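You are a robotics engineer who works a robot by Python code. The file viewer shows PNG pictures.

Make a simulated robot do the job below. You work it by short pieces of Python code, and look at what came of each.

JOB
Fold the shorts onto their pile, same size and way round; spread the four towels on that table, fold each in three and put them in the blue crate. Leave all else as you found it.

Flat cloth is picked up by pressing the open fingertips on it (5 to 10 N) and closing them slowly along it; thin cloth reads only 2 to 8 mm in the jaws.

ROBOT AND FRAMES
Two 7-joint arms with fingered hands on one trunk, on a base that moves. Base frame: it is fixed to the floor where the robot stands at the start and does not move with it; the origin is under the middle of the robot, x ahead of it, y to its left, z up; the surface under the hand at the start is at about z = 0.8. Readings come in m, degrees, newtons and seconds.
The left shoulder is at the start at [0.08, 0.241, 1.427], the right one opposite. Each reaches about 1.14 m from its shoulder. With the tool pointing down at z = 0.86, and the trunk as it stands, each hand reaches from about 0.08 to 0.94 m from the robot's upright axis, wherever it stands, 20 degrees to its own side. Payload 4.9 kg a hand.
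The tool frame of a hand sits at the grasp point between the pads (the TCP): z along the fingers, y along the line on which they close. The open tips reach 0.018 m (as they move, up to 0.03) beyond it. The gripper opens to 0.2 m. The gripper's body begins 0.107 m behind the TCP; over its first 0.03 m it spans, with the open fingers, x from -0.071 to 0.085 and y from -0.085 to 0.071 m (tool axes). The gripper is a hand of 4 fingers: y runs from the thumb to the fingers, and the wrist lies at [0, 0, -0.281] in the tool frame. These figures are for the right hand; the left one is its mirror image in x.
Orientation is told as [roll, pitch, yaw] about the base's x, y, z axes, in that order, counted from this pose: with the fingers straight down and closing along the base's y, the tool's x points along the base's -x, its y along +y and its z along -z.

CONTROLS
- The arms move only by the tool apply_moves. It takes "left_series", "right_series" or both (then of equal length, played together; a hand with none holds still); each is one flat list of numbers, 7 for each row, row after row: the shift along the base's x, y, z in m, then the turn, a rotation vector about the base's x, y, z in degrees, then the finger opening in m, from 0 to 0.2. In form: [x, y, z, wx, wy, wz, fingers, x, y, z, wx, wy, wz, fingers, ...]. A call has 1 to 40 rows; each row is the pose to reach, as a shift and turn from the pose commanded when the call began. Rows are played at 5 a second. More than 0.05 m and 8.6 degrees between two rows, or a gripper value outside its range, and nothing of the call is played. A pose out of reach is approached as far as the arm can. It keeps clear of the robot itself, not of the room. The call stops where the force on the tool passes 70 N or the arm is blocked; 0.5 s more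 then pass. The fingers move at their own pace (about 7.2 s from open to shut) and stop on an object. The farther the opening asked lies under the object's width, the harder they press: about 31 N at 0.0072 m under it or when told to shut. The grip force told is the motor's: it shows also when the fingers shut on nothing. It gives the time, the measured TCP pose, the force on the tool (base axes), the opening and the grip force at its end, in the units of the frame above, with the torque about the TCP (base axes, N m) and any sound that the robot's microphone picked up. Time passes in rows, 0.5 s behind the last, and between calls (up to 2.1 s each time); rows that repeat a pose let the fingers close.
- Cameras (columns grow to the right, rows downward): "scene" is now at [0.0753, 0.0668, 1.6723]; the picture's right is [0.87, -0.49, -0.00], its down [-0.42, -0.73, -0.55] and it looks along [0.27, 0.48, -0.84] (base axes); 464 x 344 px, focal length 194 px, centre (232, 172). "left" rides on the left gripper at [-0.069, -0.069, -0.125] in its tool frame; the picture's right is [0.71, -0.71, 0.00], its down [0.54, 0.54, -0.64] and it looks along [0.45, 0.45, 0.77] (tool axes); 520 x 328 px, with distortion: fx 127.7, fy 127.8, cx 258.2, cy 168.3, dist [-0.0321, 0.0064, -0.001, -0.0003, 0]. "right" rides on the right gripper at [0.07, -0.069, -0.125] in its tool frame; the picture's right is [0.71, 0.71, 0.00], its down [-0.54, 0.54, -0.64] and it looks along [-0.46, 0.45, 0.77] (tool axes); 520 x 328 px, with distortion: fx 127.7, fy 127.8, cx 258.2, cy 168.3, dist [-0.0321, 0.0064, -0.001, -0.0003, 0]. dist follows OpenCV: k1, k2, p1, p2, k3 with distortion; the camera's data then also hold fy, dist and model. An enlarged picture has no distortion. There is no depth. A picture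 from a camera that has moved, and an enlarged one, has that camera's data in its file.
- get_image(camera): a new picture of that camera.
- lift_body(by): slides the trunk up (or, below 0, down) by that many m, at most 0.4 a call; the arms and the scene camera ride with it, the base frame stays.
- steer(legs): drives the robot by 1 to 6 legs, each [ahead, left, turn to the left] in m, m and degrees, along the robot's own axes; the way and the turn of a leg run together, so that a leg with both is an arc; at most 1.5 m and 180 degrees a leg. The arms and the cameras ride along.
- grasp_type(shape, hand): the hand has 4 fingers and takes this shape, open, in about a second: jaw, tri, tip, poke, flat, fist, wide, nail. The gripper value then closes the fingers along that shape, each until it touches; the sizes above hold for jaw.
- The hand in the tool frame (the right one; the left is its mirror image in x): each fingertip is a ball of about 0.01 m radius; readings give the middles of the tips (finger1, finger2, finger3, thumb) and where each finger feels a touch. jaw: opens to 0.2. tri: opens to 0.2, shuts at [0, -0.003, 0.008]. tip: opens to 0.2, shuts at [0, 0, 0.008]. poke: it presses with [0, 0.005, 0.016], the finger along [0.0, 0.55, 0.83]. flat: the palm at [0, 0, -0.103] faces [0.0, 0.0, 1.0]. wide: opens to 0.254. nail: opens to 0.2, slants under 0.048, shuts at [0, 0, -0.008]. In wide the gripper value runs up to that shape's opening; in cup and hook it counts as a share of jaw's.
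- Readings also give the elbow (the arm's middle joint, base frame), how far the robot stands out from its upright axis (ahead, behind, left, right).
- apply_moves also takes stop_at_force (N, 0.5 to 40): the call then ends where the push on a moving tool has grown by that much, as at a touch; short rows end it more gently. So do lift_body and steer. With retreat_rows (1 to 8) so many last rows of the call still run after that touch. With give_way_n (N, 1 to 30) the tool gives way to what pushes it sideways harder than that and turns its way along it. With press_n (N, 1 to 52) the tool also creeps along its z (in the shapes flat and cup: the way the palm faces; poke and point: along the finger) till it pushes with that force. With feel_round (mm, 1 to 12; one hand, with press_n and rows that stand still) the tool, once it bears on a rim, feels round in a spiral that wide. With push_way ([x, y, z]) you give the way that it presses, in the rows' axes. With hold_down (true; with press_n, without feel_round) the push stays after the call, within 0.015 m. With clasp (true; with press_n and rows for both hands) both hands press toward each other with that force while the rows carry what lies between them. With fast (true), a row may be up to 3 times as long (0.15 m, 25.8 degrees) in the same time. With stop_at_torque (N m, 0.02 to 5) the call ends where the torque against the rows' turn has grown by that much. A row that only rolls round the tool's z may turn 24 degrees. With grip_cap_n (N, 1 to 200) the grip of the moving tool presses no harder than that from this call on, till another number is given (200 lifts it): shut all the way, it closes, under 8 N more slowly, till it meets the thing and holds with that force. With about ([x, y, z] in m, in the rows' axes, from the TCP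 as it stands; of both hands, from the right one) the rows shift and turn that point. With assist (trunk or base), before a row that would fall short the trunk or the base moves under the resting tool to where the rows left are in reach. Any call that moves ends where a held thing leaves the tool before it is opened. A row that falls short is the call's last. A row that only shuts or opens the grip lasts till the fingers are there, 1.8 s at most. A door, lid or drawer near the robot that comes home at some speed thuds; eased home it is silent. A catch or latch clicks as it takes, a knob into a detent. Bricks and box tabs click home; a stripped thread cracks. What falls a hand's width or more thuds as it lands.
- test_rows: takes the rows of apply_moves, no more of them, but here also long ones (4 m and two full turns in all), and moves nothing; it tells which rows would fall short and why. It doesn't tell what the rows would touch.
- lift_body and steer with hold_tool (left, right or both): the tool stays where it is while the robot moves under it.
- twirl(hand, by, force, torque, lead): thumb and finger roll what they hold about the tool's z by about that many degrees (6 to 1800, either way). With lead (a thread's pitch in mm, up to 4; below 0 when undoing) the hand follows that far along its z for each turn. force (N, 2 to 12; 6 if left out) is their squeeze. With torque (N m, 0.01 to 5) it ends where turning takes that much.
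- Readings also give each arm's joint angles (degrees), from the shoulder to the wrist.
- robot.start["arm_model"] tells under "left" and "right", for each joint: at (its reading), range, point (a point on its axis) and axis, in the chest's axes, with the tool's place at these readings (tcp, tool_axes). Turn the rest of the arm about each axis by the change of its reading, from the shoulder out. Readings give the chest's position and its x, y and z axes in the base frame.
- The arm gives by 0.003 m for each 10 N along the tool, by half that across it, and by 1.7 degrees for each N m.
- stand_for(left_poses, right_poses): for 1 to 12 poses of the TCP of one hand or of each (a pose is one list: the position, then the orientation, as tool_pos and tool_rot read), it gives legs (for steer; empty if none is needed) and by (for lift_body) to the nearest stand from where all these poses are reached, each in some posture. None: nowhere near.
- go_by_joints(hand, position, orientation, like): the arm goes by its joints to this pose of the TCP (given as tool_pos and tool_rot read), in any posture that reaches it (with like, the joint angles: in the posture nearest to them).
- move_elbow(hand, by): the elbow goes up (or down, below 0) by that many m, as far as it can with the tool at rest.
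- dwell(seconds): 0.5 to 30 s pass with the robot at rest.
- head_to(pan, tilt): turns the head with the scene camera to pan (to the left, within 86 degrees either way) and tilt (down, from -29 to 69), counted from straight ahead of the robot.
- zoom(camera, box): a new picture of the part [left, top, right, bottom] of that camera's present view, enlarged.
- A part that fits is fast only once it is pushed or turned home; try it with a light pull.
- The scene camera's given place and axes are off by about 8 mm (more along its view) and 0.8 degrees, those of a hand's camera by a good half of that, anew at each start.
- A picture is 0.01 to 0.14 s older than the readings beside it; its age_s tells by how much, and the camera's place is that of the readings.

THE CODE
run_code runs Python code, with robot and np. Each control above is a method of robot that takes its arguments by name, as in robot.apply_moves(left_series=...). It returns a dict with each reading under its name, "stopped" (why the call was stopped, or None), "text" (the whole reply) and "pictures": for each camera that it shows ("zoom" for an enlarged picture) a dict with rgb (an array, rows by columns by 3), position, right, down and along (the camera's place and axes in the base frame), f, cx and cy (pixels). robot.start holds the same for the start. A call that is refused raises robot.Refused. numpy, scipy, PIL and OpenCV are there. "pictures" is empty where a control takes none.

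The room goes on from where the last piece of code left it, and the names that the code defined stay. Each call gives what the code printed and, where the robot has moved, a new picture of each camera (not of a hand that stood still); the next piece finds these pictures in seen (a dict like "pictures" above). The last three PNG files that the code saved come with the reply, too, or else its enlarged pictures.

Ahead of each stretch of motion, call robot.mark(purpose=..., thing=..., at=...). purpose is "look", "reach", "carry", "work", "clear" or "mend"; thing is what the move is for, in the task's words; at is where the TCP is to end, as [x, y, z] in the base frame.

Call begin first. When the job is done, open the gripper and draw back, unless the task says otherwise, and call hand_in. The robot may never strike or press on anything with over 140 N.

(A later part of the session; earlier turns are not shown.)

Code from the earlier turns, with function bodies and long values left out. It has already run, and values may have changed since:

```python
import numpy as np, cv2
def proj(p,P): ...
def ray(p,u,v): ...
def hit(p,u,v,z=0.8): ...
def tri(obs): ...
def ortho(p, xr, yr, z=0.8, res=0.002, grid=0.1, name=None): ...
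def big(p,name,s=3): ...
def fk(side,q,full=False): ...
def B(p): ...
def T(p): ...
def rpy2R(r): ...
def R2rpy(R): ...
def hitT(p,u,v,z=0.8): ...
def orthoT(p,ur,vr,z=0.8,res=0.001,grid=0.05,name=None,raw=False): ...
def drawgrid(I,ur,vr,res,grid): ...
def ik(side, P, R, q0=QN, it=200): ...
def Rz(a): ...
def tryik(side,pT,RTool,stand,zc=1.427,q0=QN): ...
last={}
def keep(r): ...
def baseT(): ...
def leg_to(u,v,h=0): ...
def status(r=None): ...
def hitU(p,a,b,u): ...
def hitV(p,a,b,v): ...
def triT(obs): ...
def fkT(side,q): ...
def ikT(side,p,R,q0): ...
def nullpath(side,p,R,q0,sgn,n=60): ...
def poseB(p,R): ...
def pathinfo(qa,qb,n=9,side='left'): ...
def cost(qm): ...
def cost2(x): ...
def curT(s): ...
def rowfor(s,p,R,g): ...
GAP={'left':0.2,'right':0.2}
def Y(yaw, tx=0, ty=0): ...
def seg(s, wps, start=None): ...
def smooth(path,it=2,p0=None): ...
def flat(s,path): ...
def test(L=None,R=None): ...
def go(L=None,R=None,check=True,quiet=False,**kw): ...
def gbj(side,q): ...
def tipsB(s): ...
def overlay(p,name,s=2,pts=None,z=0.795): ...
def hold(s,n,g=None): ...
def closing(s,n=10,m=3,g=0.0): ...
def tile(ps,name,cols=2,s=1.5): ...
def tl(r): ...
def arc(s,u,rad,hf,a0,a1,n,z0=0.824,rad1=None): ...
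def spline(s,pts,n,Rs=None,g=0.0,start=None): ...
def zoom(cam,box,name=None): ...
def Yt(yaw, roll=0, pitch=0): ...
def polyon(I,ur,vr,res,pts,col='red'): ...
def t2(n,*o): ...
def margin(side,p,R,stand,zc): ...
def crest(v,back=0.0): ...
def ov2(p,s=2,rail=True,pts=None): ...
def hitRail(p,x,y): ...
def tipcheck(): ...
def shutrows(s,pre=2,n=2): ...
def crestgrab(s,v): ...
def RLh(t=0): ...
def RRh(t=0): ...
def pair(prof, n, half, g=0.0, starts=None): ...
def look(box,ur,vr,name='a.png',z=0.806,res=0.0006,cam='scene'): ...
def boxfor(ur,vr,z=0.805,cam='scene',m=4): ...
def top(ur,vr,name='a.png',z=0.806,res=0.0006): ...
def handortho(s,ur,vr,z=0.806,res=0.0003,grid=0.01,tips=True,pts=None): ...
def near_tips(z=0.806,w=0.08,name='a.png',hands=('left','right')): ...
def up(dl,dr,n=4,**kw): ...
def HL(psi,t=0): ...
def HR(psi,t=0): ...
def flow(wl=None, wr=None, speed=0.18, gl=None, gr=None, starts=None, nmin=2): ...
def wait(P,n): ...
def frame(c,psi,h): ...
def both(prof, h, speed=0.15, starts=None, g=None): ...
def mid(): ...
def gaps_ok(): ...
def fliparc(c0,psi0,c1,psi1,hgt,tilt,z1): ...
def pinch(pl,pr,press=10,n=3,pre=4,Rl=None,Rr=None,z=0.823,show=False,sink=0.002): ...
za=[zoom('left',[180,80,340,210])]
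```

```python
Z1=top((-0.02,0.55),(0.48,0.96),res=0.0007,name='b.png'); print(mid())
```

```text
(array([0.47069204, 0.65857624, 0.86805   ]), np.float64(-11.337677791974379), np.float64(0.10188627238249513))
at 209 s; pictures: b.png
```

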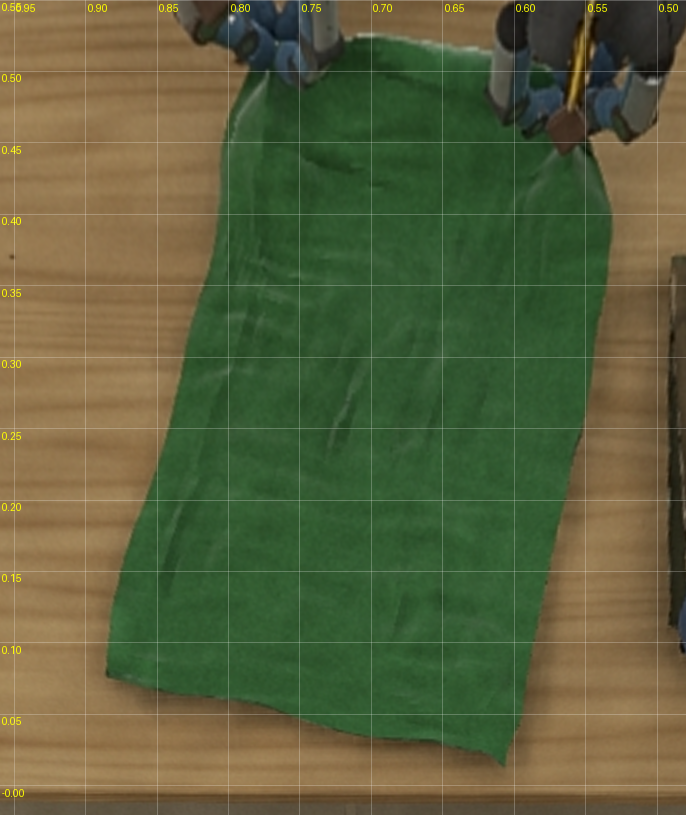

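```python
robot.mark(purpose='work',thing='green towel',at=B([0.206,0.604,0.852]).tolist())
c,psi,h=mid()
prof=fliparc((0.485,0.655,0.82),psi,(0.226,0.704),-11.5,0.115,-55,0.852)[1:]
r=go(*both(prof,h+0.001,speed=0.13))
Z1=top((-0.02,0.5),(0.48,0.96),res=0.0007,name='b.png')
tile([zoom(h_,[130,60,400,240]) for h_ in('left','right')],'a.png')
```

```text
t 213.0 stopped None base [-0.347  0.678  0.4  ] chest z 1.4249
left [0.2474 0.8048 0.8521] [  45.1   35.1 -131.4] F [-3.1 -1.4  0.4] gap 0.0112 gf 31.3 q [60, 59, -137, 120, -22, -64, 48] el [-0.06  1.23  1.17]
right [0.2048 0.6038 0.8522] [ 45.4 -35.2 -71.6] F [2.4 2.1 2.2] gap 0.0129 gf 30.8 q [31, 59, -135, 117, -7, -102, 78] el [0.07 0.28 1.17]
at 213 s; pictures: scene, right, left, b.png, a.png
```

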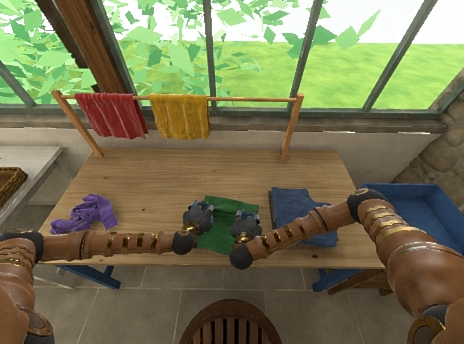

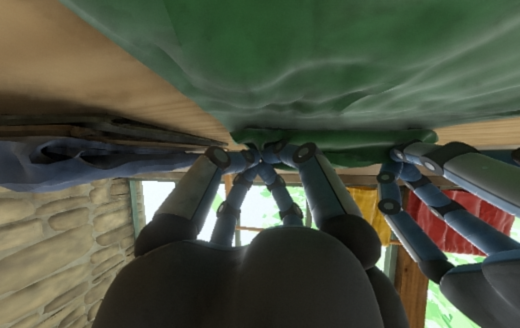

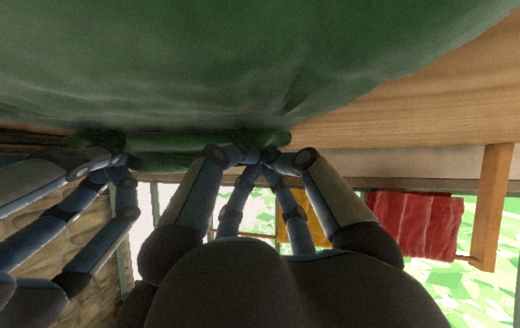

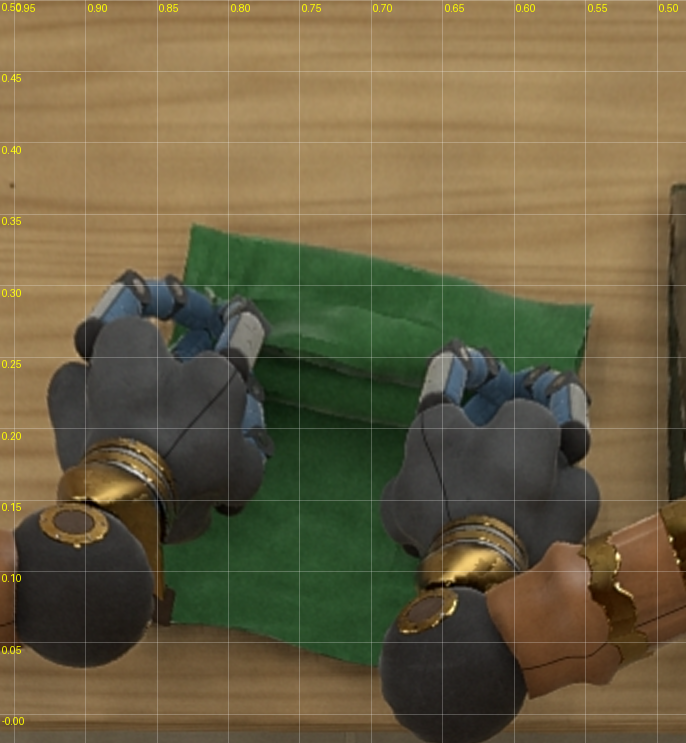

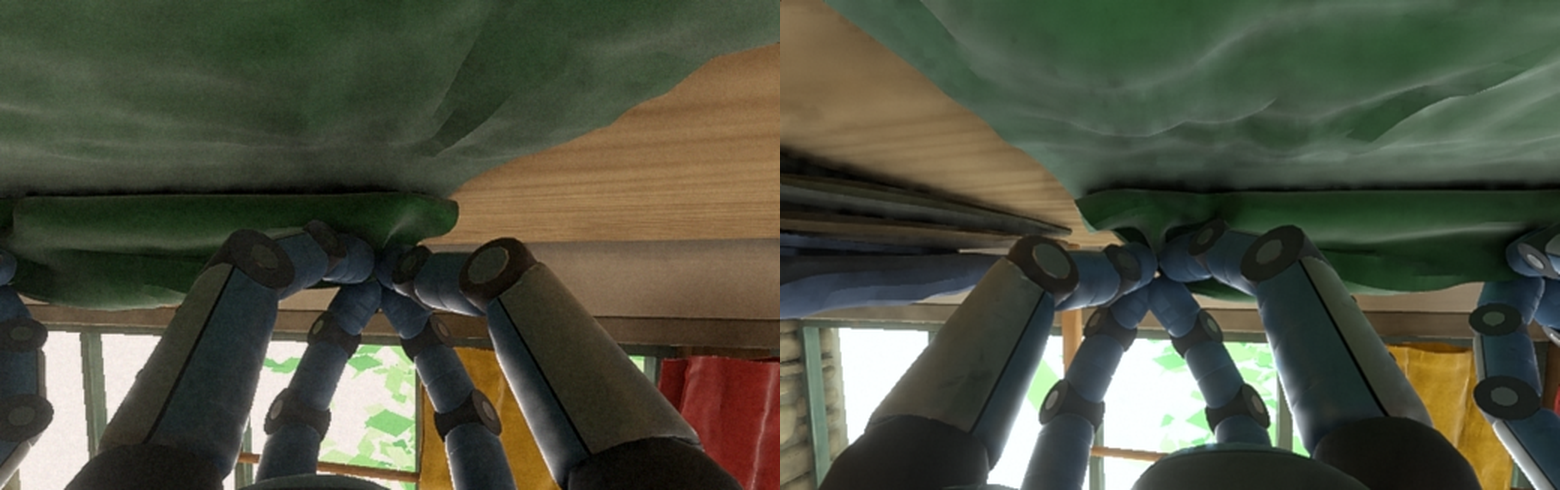

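```python
def along(c,psi,d): return (c[0]+d*np.cos(np.radians(psi)),c[1]+d*np.sin(np.radians(psi)))
c,psi,h=mid(); psi=-11.5
def release_stroke(c,psi,h,t0,dist=0.115):
    P=both([(*along(c,psi,-0.022),0.850,psi,t0)],h,speed=0.07,g=0.0)
    P=both([(*along(c,psi,-0.05),0.841,psi,t0*0.55),(*along(c,psi,-0.075),0.832,psi,t0*0.15),(*along(c,psi,-dist),0.829,psi,0),(*along(c,psi,-dist-0.01),0.87,psi,0)],h+0.008,speed=0.08,g=0.05,starts=P)
    return P
robot.mark(purpose='work',thing='green towel',at=B([0.09,0.62,0.87]).tolist())
r=go(*release_stroke(c,psi,h,-55))
Z1=top((-0.02,0.5),(0.48,0.96),res=0.0007,name='b.png')
tile([zoom(h_,[130,60,400,240]) for h_ in('left','right')],'a.png')
```

```text
t 217.1 stopped None base [-0.347  0.678  0.4  ] chest z 1.4243
left [0.1255 0.8378 0.8695] [ 1.000e-01  3.000e-01 -1.464e+02] F [-1.1  0.2 -0.3] gap 0.0507 gf 0.1 q [48, 76, -122, 124, 59, -72, 28] el [0.04 1.22 1.3 ]
right [0.0816 0.6206 0.8705] [ -0.1  -0.2 -56.4] F [1.1 0.4 0.5] gap 0.0498 gf 0.0 q [42, 62, -116, 125, 52, -88, 57] el [0.05 0.21 1.2 ]
at 217 s; pictures: scene, right, left, b.png, a.png
```

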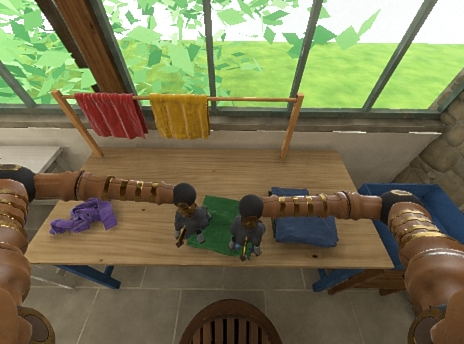

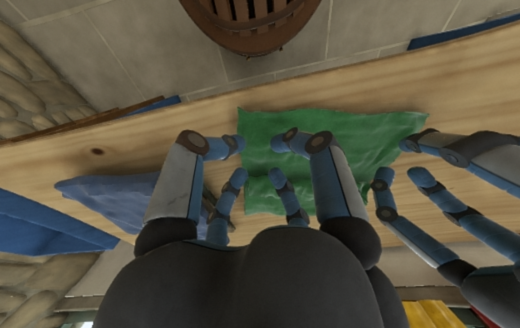

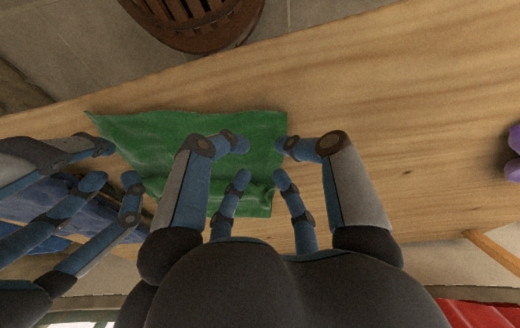

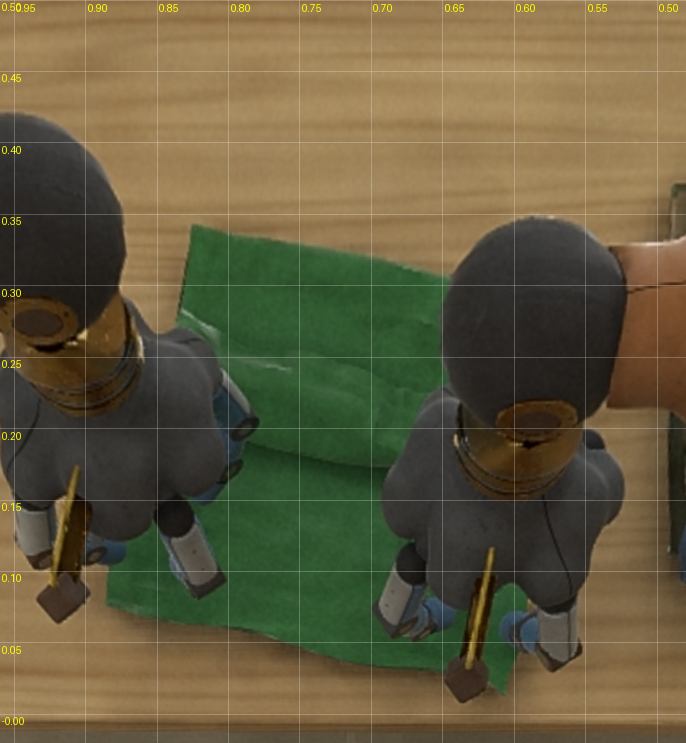

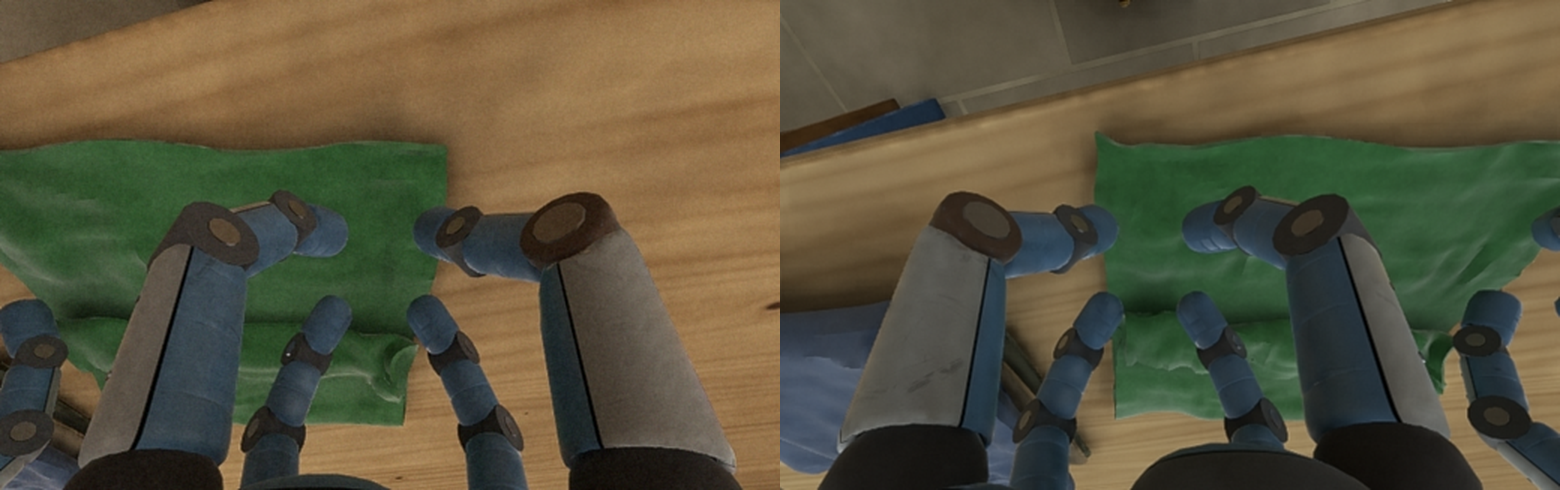

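```python
N0=np.array([0.059,0.744]); psi=-11.5
def ax(x,y=0): a=np.radians(psi); return (N0[0]+x*np.cos(a)-y*np.sin(a),N0[1]+x*np.sin(a)+y*np.cos(a))
robot.mark(purpose='mend',thing='green towel',at=B([*ax(0.09,-0.092),0.836]).tolist())
P=both([(*ax(0.20),0.872,psi,-10),(*ax(0.256),0.855,psi,-12),(*ax(0.256),0.8358,psi,-12)],0.092,speed=0.14,g=0.07)
P=both([(*ax(0.095),0.8350,psi,-12)],0.092,speed=0.07,g=0.07,starts=P)
P=both([(*ax(0.088),0.865,psi,-10),(*ax(0.16),0.885,psi,-3,0.10),(*ax(0.215),0.872,psi,0,0.104)],0.092,speed=0.14,g=0.055,starts=P)
r=go(*P)
Z1=top((-0.02,0.5),(0.48,0.96),res=0.0007,name='b.png')
tile([zoom(h_,[110,20,420,240]) for h_ in('left','right')],'a.png')
```

```text
t 223.7 stopped None base [-0.347  0.678  0.4  ] chest z 1.4236
left [0.2901 0.8023 0.8722] [-1.000e-01 -3.000e-01 -1.466e+02] F [-0.5 -0.   0.1] gap 0.0552 gf 0.0 q [36, 76, -112, 98, 73, -71, 11] el [0.1  1.14 1.3 ]
right [0.2487 0.5988 0.8723] [ -0.2   0.  -56.3] F [1.  0.7 1.6] gap 0.0557 gf 0.0 q [38, 65, -105, 104, 62, -83, 38] el [0.08 0.22 1.23]
at 224 s; pictures: scene, right, left, b.png, a.png
```

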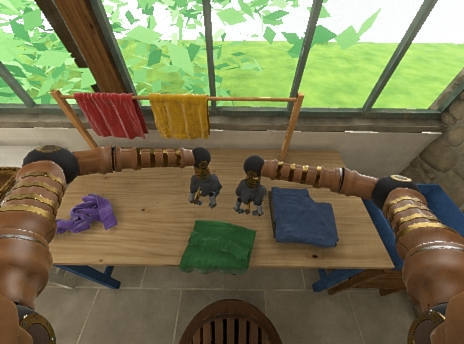

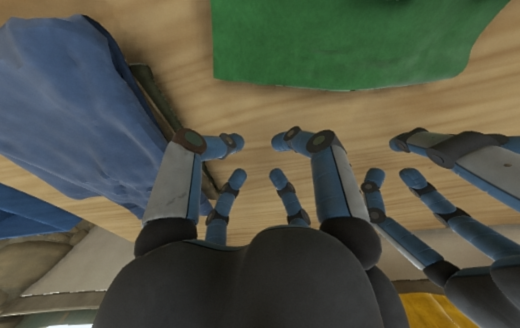

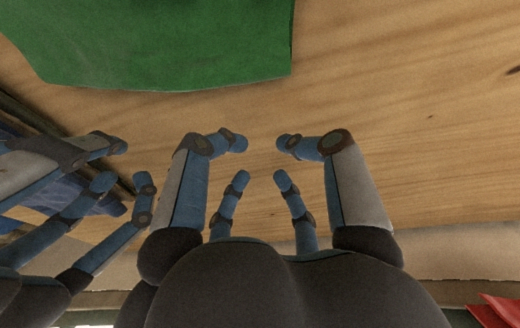

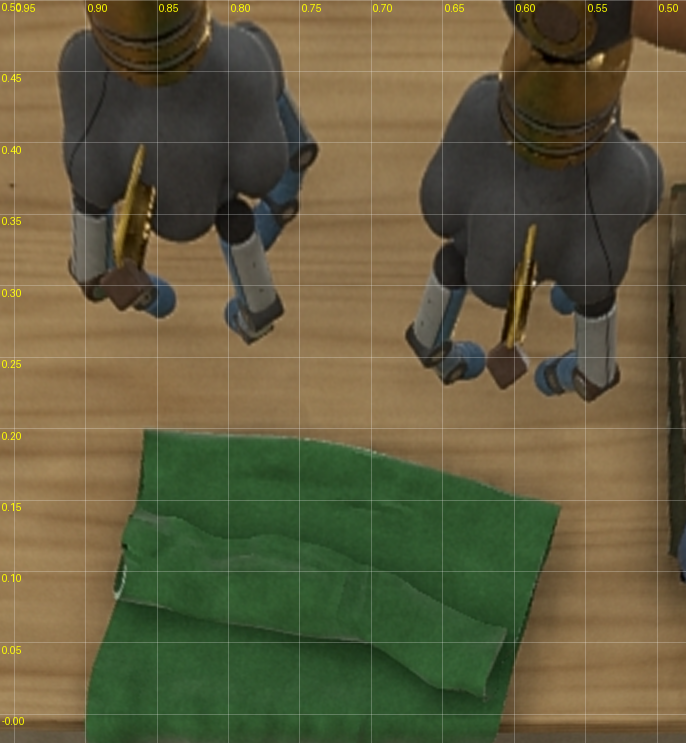

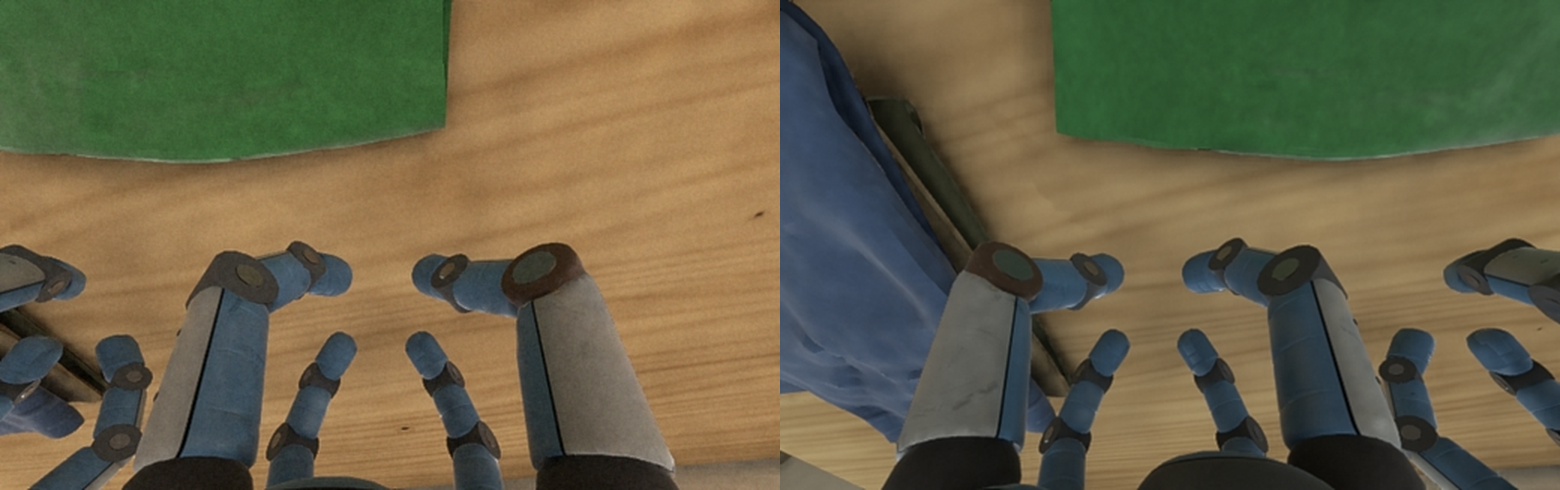

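```python
robot.mark(purpose='reach',thing='green towel',at=B([0.128,0.612,0.825]).tolist())
r=go(*flow([((0.20,0.815,0.865),HL(-6)),((0.179,0.820,0.85),HL(-4))],[((0.15,0.61,0.865),HR(-14)),((0.128,0.612,0.85),HR(-15))],speed=0.12,gl=0.042,gr=0.042))
near_tips(z=0.81)
Z1=top((-0.1,0.3),(0.5,0.95),res=0.0007,name='b.png')
```

```text
t 225.6 stopped None base [-0.347  0.678  0.4  ] chest z 1.4241
left [0.1797 0.8207 0.8496] [-1.000e-01  2.000e-01 -1.391e+02] F [ 1.  -0.6  0.4] gap 0.042 gf 0.1 q [44, 74, -119, 114, 62, -72, 30] el [0.06 1.19 1.28]
right [0.1286 0.6126 0.8494] [  0.4  -0.2 -60.1] F [2.2 0.4 0.3] gap 0.0409 gf 0.0 q [43, 60, -114, 118, 52, -86, 54] el [0.04 0.21 1.19]
at 226 s; pictures: scene, right, left, a.png, b.png
```

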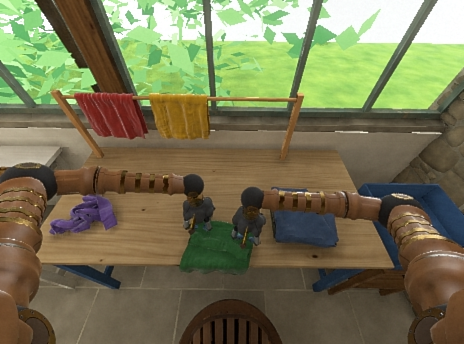

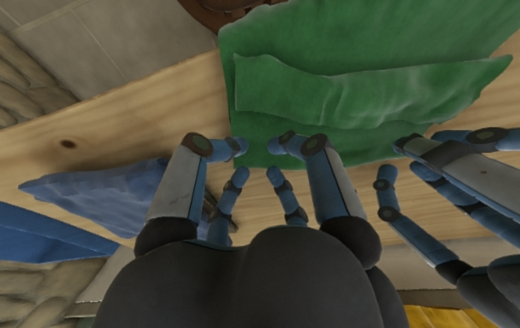

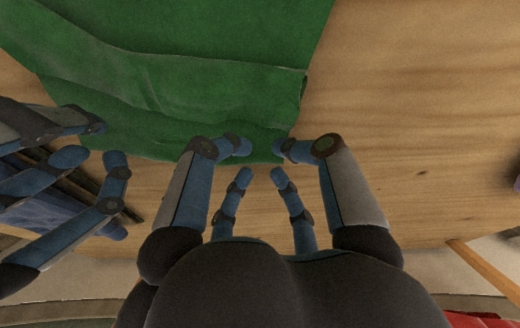

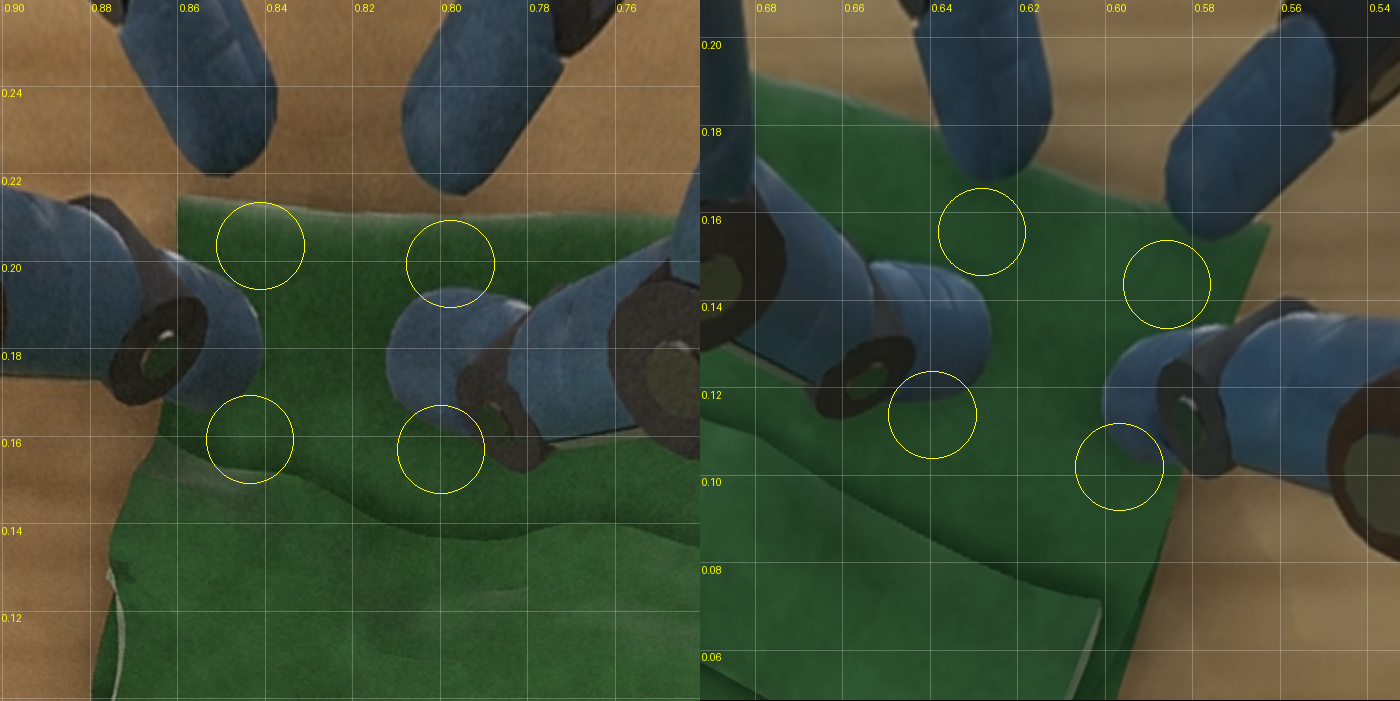

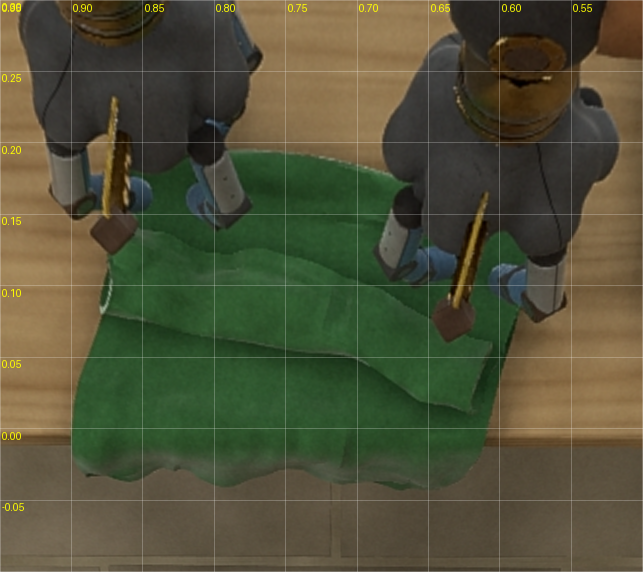

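```python
def pinch(pl,pr,press=10,n=3,pre=3,Rl=None,Rr=None,z=0.823,show=False,sink=0.001):
    L=seg('left',[(n,(pl[0],pl[1],z),Rl,None)]) if pl is not None else None
    R=seg('right',[(n,(pr[0],pr[1],z),Rr,None)]) if pr is not None else None
    go(L,R,quiet=True)
    go(hold('left',pre) if L else None,hold('right',pre) if R else None,press_n=press,quiet=not show)
    def cl(s):
        p,Rr_=curT(s); return [(p+np.array([0,0,-sink]),Rr_,0.0)]*2
    return go(cl('left') if L else None,cl('right') if R else None)
r=pinch((0.182,0.812),(0.126,0.612),z=0.826,show=True); tipcheck()
if gaps_ok():
    robot.mark(purpose='work',thing='green towel',at=B([0.13,0.612,0.90]).tolist())
    r=up([0.0,0.001,0.075],[0.005,-0.001,0.075],n=5)
tile([zoom(h,[110,20,420,240]) for h in('left','right')]+[zoom('scene',[160,190,290,290])],'a.png')
```

```text
t 227.7 stopped None base [-0.347  0.678  0.4  ] chest z 1.4242
left [0.1811 0.8122 0.8253] [-2.000e-01  1.000e-01 -1.391e+02] F [-2.3  0.8  7.5] gap 0.042 gf 0.0 q [42, 72, -120, 111, 60, -71, 29] el [0.06 1.18 1.26]
right [0.1259 0.6121 0.8255] [  0.4  -0.2 -60. ] F [0.6 0.5 8.8] gap 0.0428 gf 0.2 q [44, 59, -116, 116, 50, -84, 53] el [0.04 0.21 1.18]
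t 228.6 stopped None base [-0.347  0.678  0.4  ] chest z 1.4243
left [0.1811 0.8116 0.826 ] [-2.000e-01  1.000e-01 -1.392e+02] F [-2.1  0.1 13.4] gap 0.0218 gf 0.1 q [42, 72, -120, 111, 60, -71, 29] el [0.06 1.18 1.26]
right [0.1256 0.6119 0.8254] [  0.5  -0.1 -60. ] F [-0.2  3.8 11.5] gap 0.0274 gf 0.1 q [44, 59, -116, 116, 50, -84, 53] el [0.04 0.21 1.18]
left [[-0.025, 0.0, 0.011], [-0.001, 0.024, 0.01], [0.023, -0.0, 0.009], [0.0, -0.023, 0.009]]
right [[0.025, -0.0, 0.01], [0.001, 0.024, 0.009], [-0.022, 0.001, 0.009], [-0.001, -0.024, 0.007]]
t 231.0 stopped None base [-0.347  0.678  0.4  ] chest z 1.4242
left [0.181  0.8133 0.8965] [  -0.2    0.2 -139.1] F [-1.4  0.2 -0.8] gap 0.0224 gf 30.6 q [43, 77, -115, 118, 66, -75, 31] el [0.07 1.19 1.3 ]
right [0.1309 0.6108 0.8971] [  0.3  -0.1 -60. ] F [ 0.7 -0.1 -0.6] gap 0.0 gf 3.8 q [43, 62, -110, 122, 56, -90, 54] el [0.05 0.2  1.2 ]
at 231 s; pictures: scene, right, left, a.png
```

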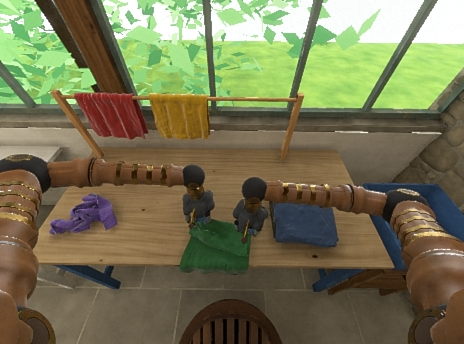

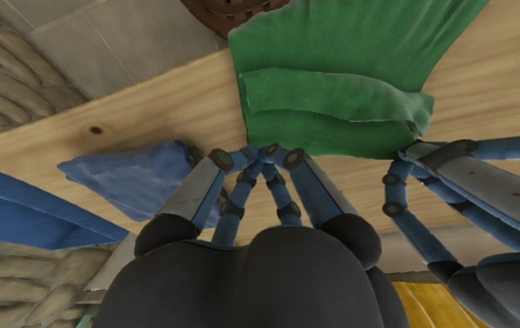

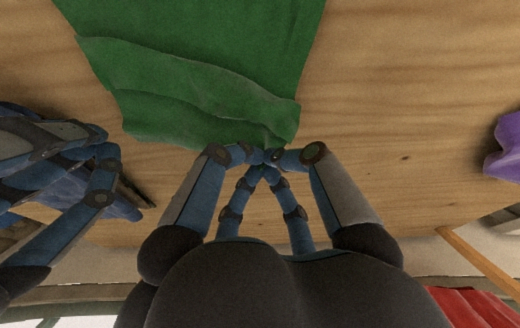

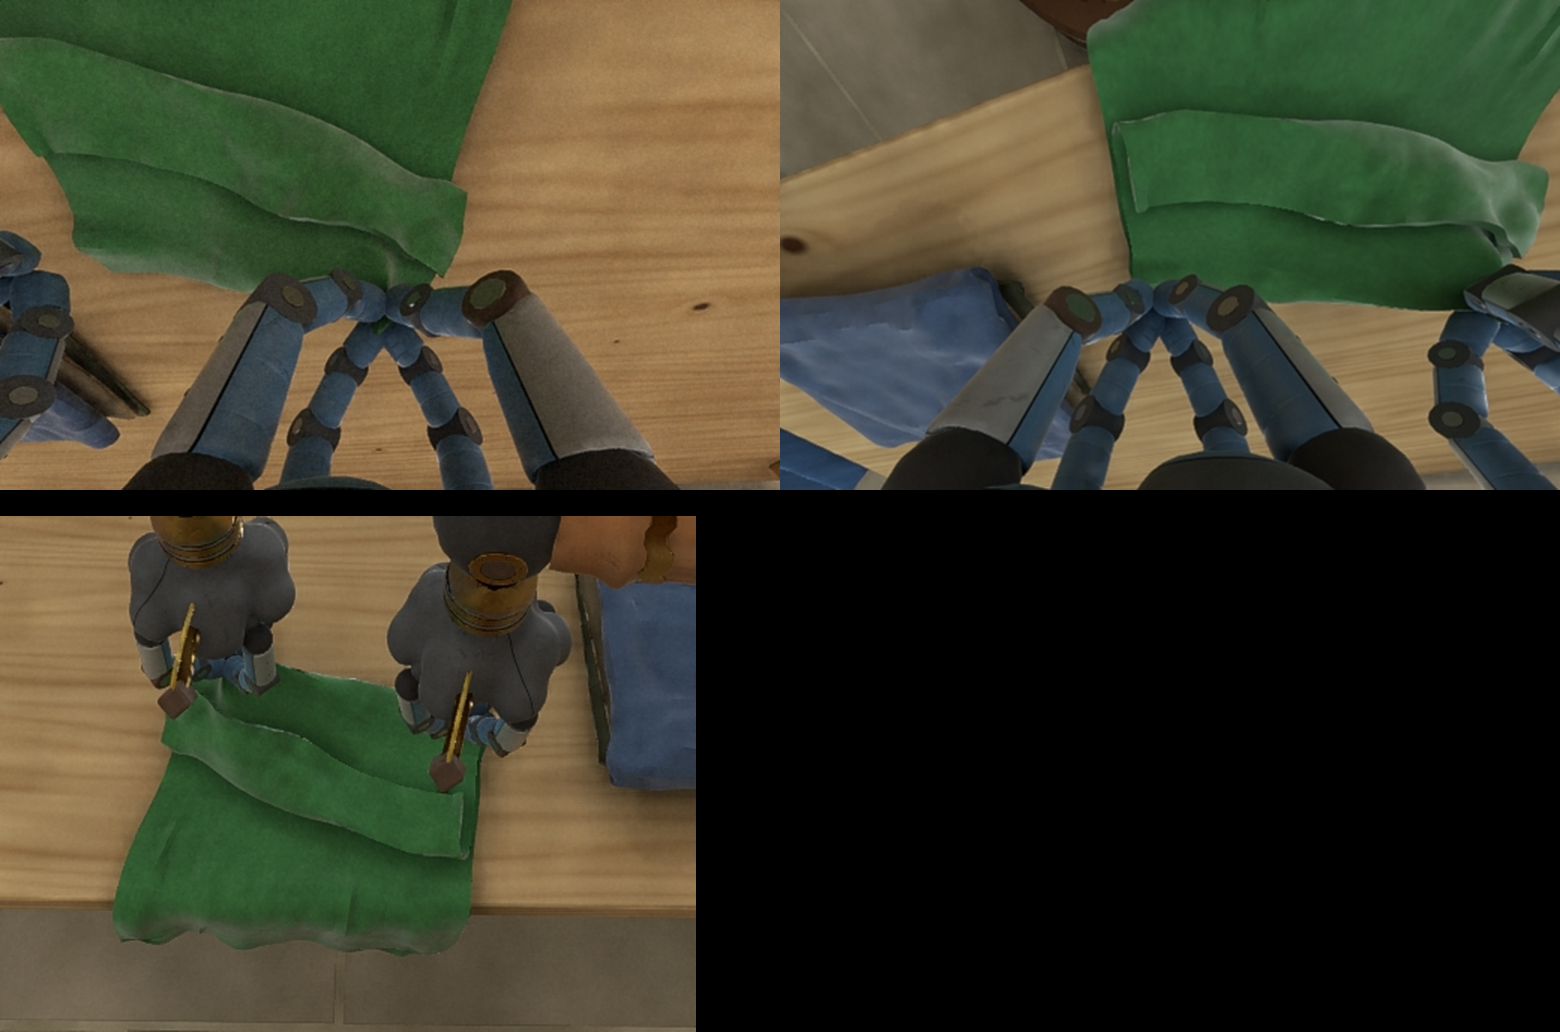

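```python
def pinch(pl,pr,press=11,n=3,pre=4,Rl=None,Rr=None,z=0.823,show=False):
    L=seg('left',[(n,(pl[0],pl[1],z),Rl,None)]) if pl is not None else None
    R=seg('right',[(n,(pr[0],pr[1],z),Rr,None)]) if pr is not None else None
    go(L,R,quiet=True)
    go(hold('left',pre) if L else None,hold('right',pre) if R else None,press_n=press,quiet=not show)
    r=go(shutrows('left',0,1) if L else None,shutrows('right',0,1) if R else None,quiet=True)
    for k in range(3):
        if all(last[s+'_grasp_force']>25 for s,x in(('left',L),('right',R)) if x): break
        r=go(hold('left',2) if L else None,hold('right',2) if R else None,quiet=True)
    status(); return r
robot.mark(purpose='mend',thing='green towel',at=B([0.128,0.615,0.826]).tolist())
GAP['right']=0.046
r=go(*flow([((0.181,0.813,0.875),curT('left')[1])],[((0.128,0.615,0.852),HR(-15))],speed=0.04,gl=0,gr=0.046,nmin=7))
near_tips(z=0.81,hands=('right',))
```

```text
t 232.9 stopped None base [-0.347  0.678  0.4  ] chest z 1.4236
left [0.1806 0.8125 0.8744] [  -0.2    0.2 -139.1] F [-1.   0.8  0.8] gap 0.0224 gf 31.3 q [43, 75, -117, 116, 64, -74, 30] el [0.07 1.19 1.29]
right [0.1277 0.6147 0.8518] [ -0.2   0.1 -60. ] F [1.2 0.5 0.9] gap 0.0442 gf 0.0 q [43, 60, -113, 118, 53, -86, 53] el [0.04 0.21 1.18]
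at 233 s; pictures: scene, right, left, a.png
```

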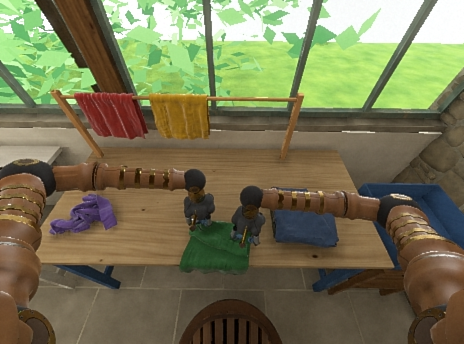

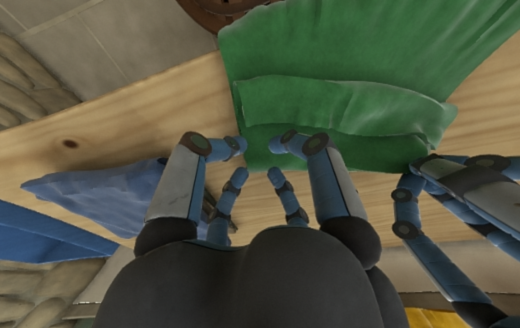

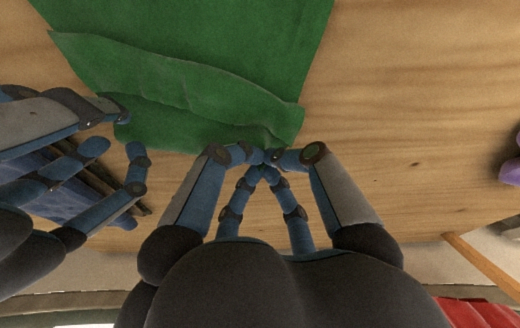

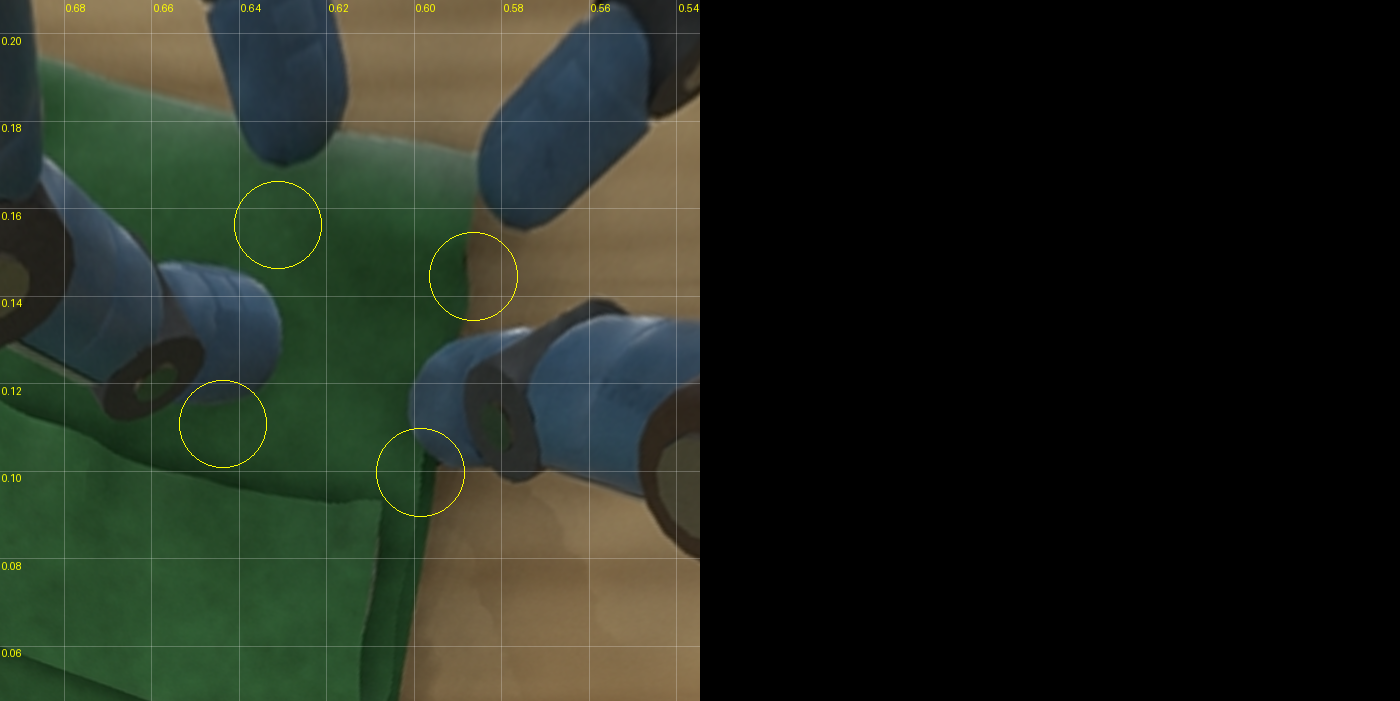

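```python
r=pinch(None,(0.141,0.630),z=0.826,Rr=HR(-11)); tipcheck()
if gaps_ok():
    robot.mark(purpose='work',thing='green towel',at=B([0.16,0.63,1.03]).tolist())
    pl,pr=curT('left')[0],curT('right')[0]; d=np.linalg.norm((pl-pr)[:2]); print(d)
    P=flow([(pl+[0,0,0.005],curT('left')[1])],[((pr[0],pr[1],pl[2]+0.005),curT('right')[1])],speed=0.12,gl=0,gr=0)
    c=(pl+pr)/2
    P=both([(c[0]+0.01,c[1],0.95,-9,0),(c[0]+0.03,c[1],1.03,-4,0)],d/2,speed=0.12,starts=P,g=0)
    r=go(*P)
tile([zoom(h,[110,0,420,220]) for h in('left','right')]+[zoom('scene',[160,150,300,280])],'a.png')
```

```text
t 236.4 stopped None base [-0.347  0.678  0.4  ] chest z 1.4236
left [0.1805 0.8127 0.8746] [-1.000e-01  2.000e-01 -1.391e+02] F [-1.1  0.4  0.5] gap 0.0224 gf 30.8 q [43, 75, -117, 116, 64, -74, 30] el [0.07 1.19 1.29]
right [0.1414 0.6309 0.8222] [ -0.   -0.1 -56.3] F [2.2 2.1 4.3] gap 0.0364 gf 31.5 q [40, 58, -113, 113, 52, -84, 49] el [0.05 0.23 1.18]
left [[-0.012, -0.003, 0.002], [0.003, 0.011, 0.003], [0.013, 0.002, 0.004], [-0.001, -0.014, 0.004]]
right [[0.015, -0.001, 0.001], [0.0, 0.014, 0.001], [-0.014, -0.001, 0.001], [0.001, -0.017, 0.002]]
0.1859205206533157
t 239.4 stopped None base [-0.347  0.678  0.4  ] chest z 1.4238
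left [0.1977 0.8139 1.0302] [ 1.000e-01 -1.000e-01 -1.389e+02] F [-0.7  0.8  0.1] gap 0.0224 gf 30.9 q [44, 86, -103, 123, 79, -82, 30] el [0.08 1.21 1.38]
right [0.1844 0.6289 1.0294] [  0.    0.2 -49.2] F [ 0.4  0.9 -3. ] gap 0.0311 gf 31.1 q [37, 71, -94, 122, 72, -96, 44] el [0.1  0.22 1.28]
at 240 s; pictures: scene, right, left, a.png
```

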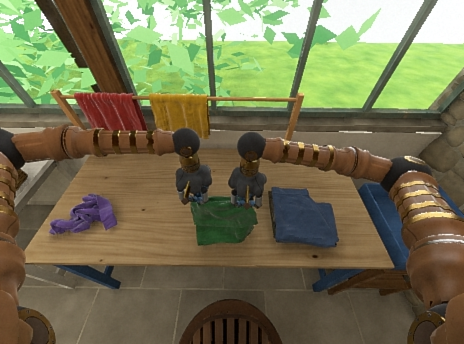

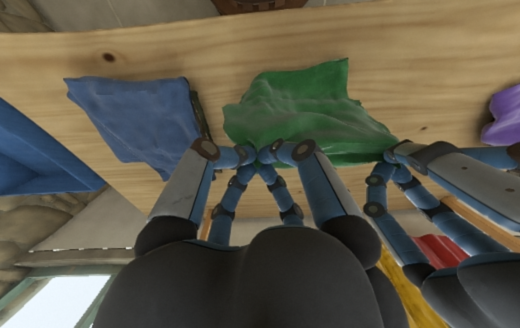

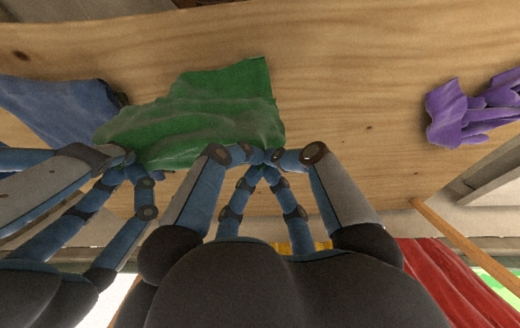

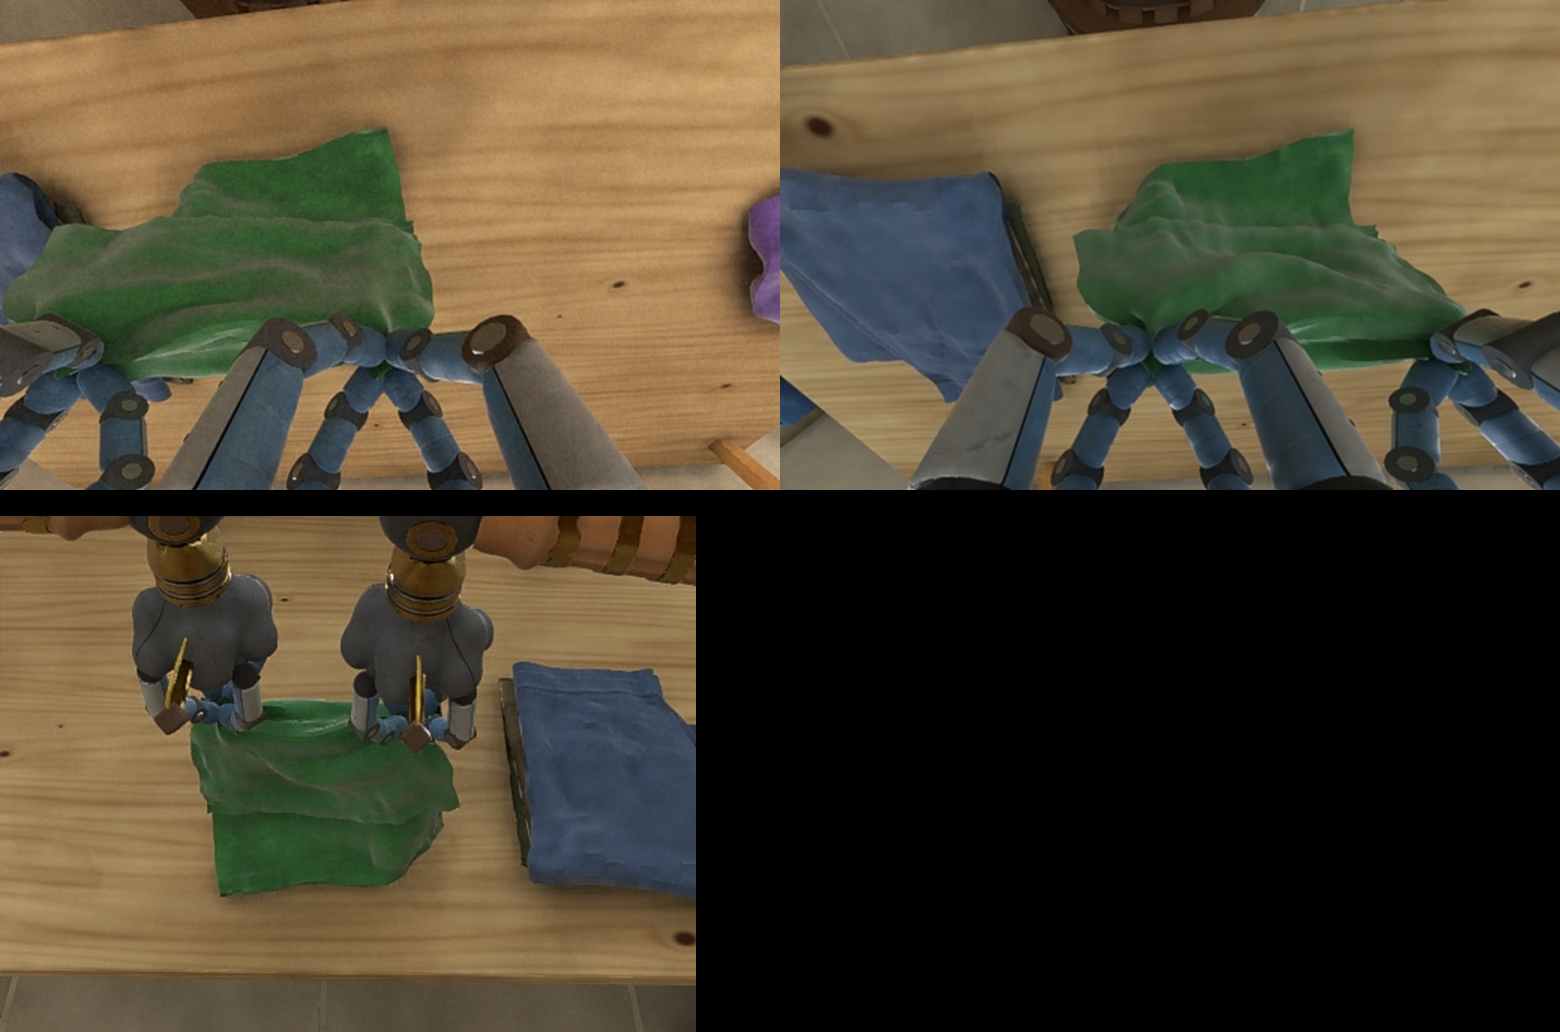

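```python
ZL=zoom('left',[90,40,310,180]); ZR=zoom('right',[200,40,420,180]); ZS=zoom('scene',[180,185,270,255])
big(ZL,'a.png',2); big(ZR,'b.png',2); big(ZS,'c.png',2)
```

```text
at 241 s; pictures: a.png, b.png, c.png
```

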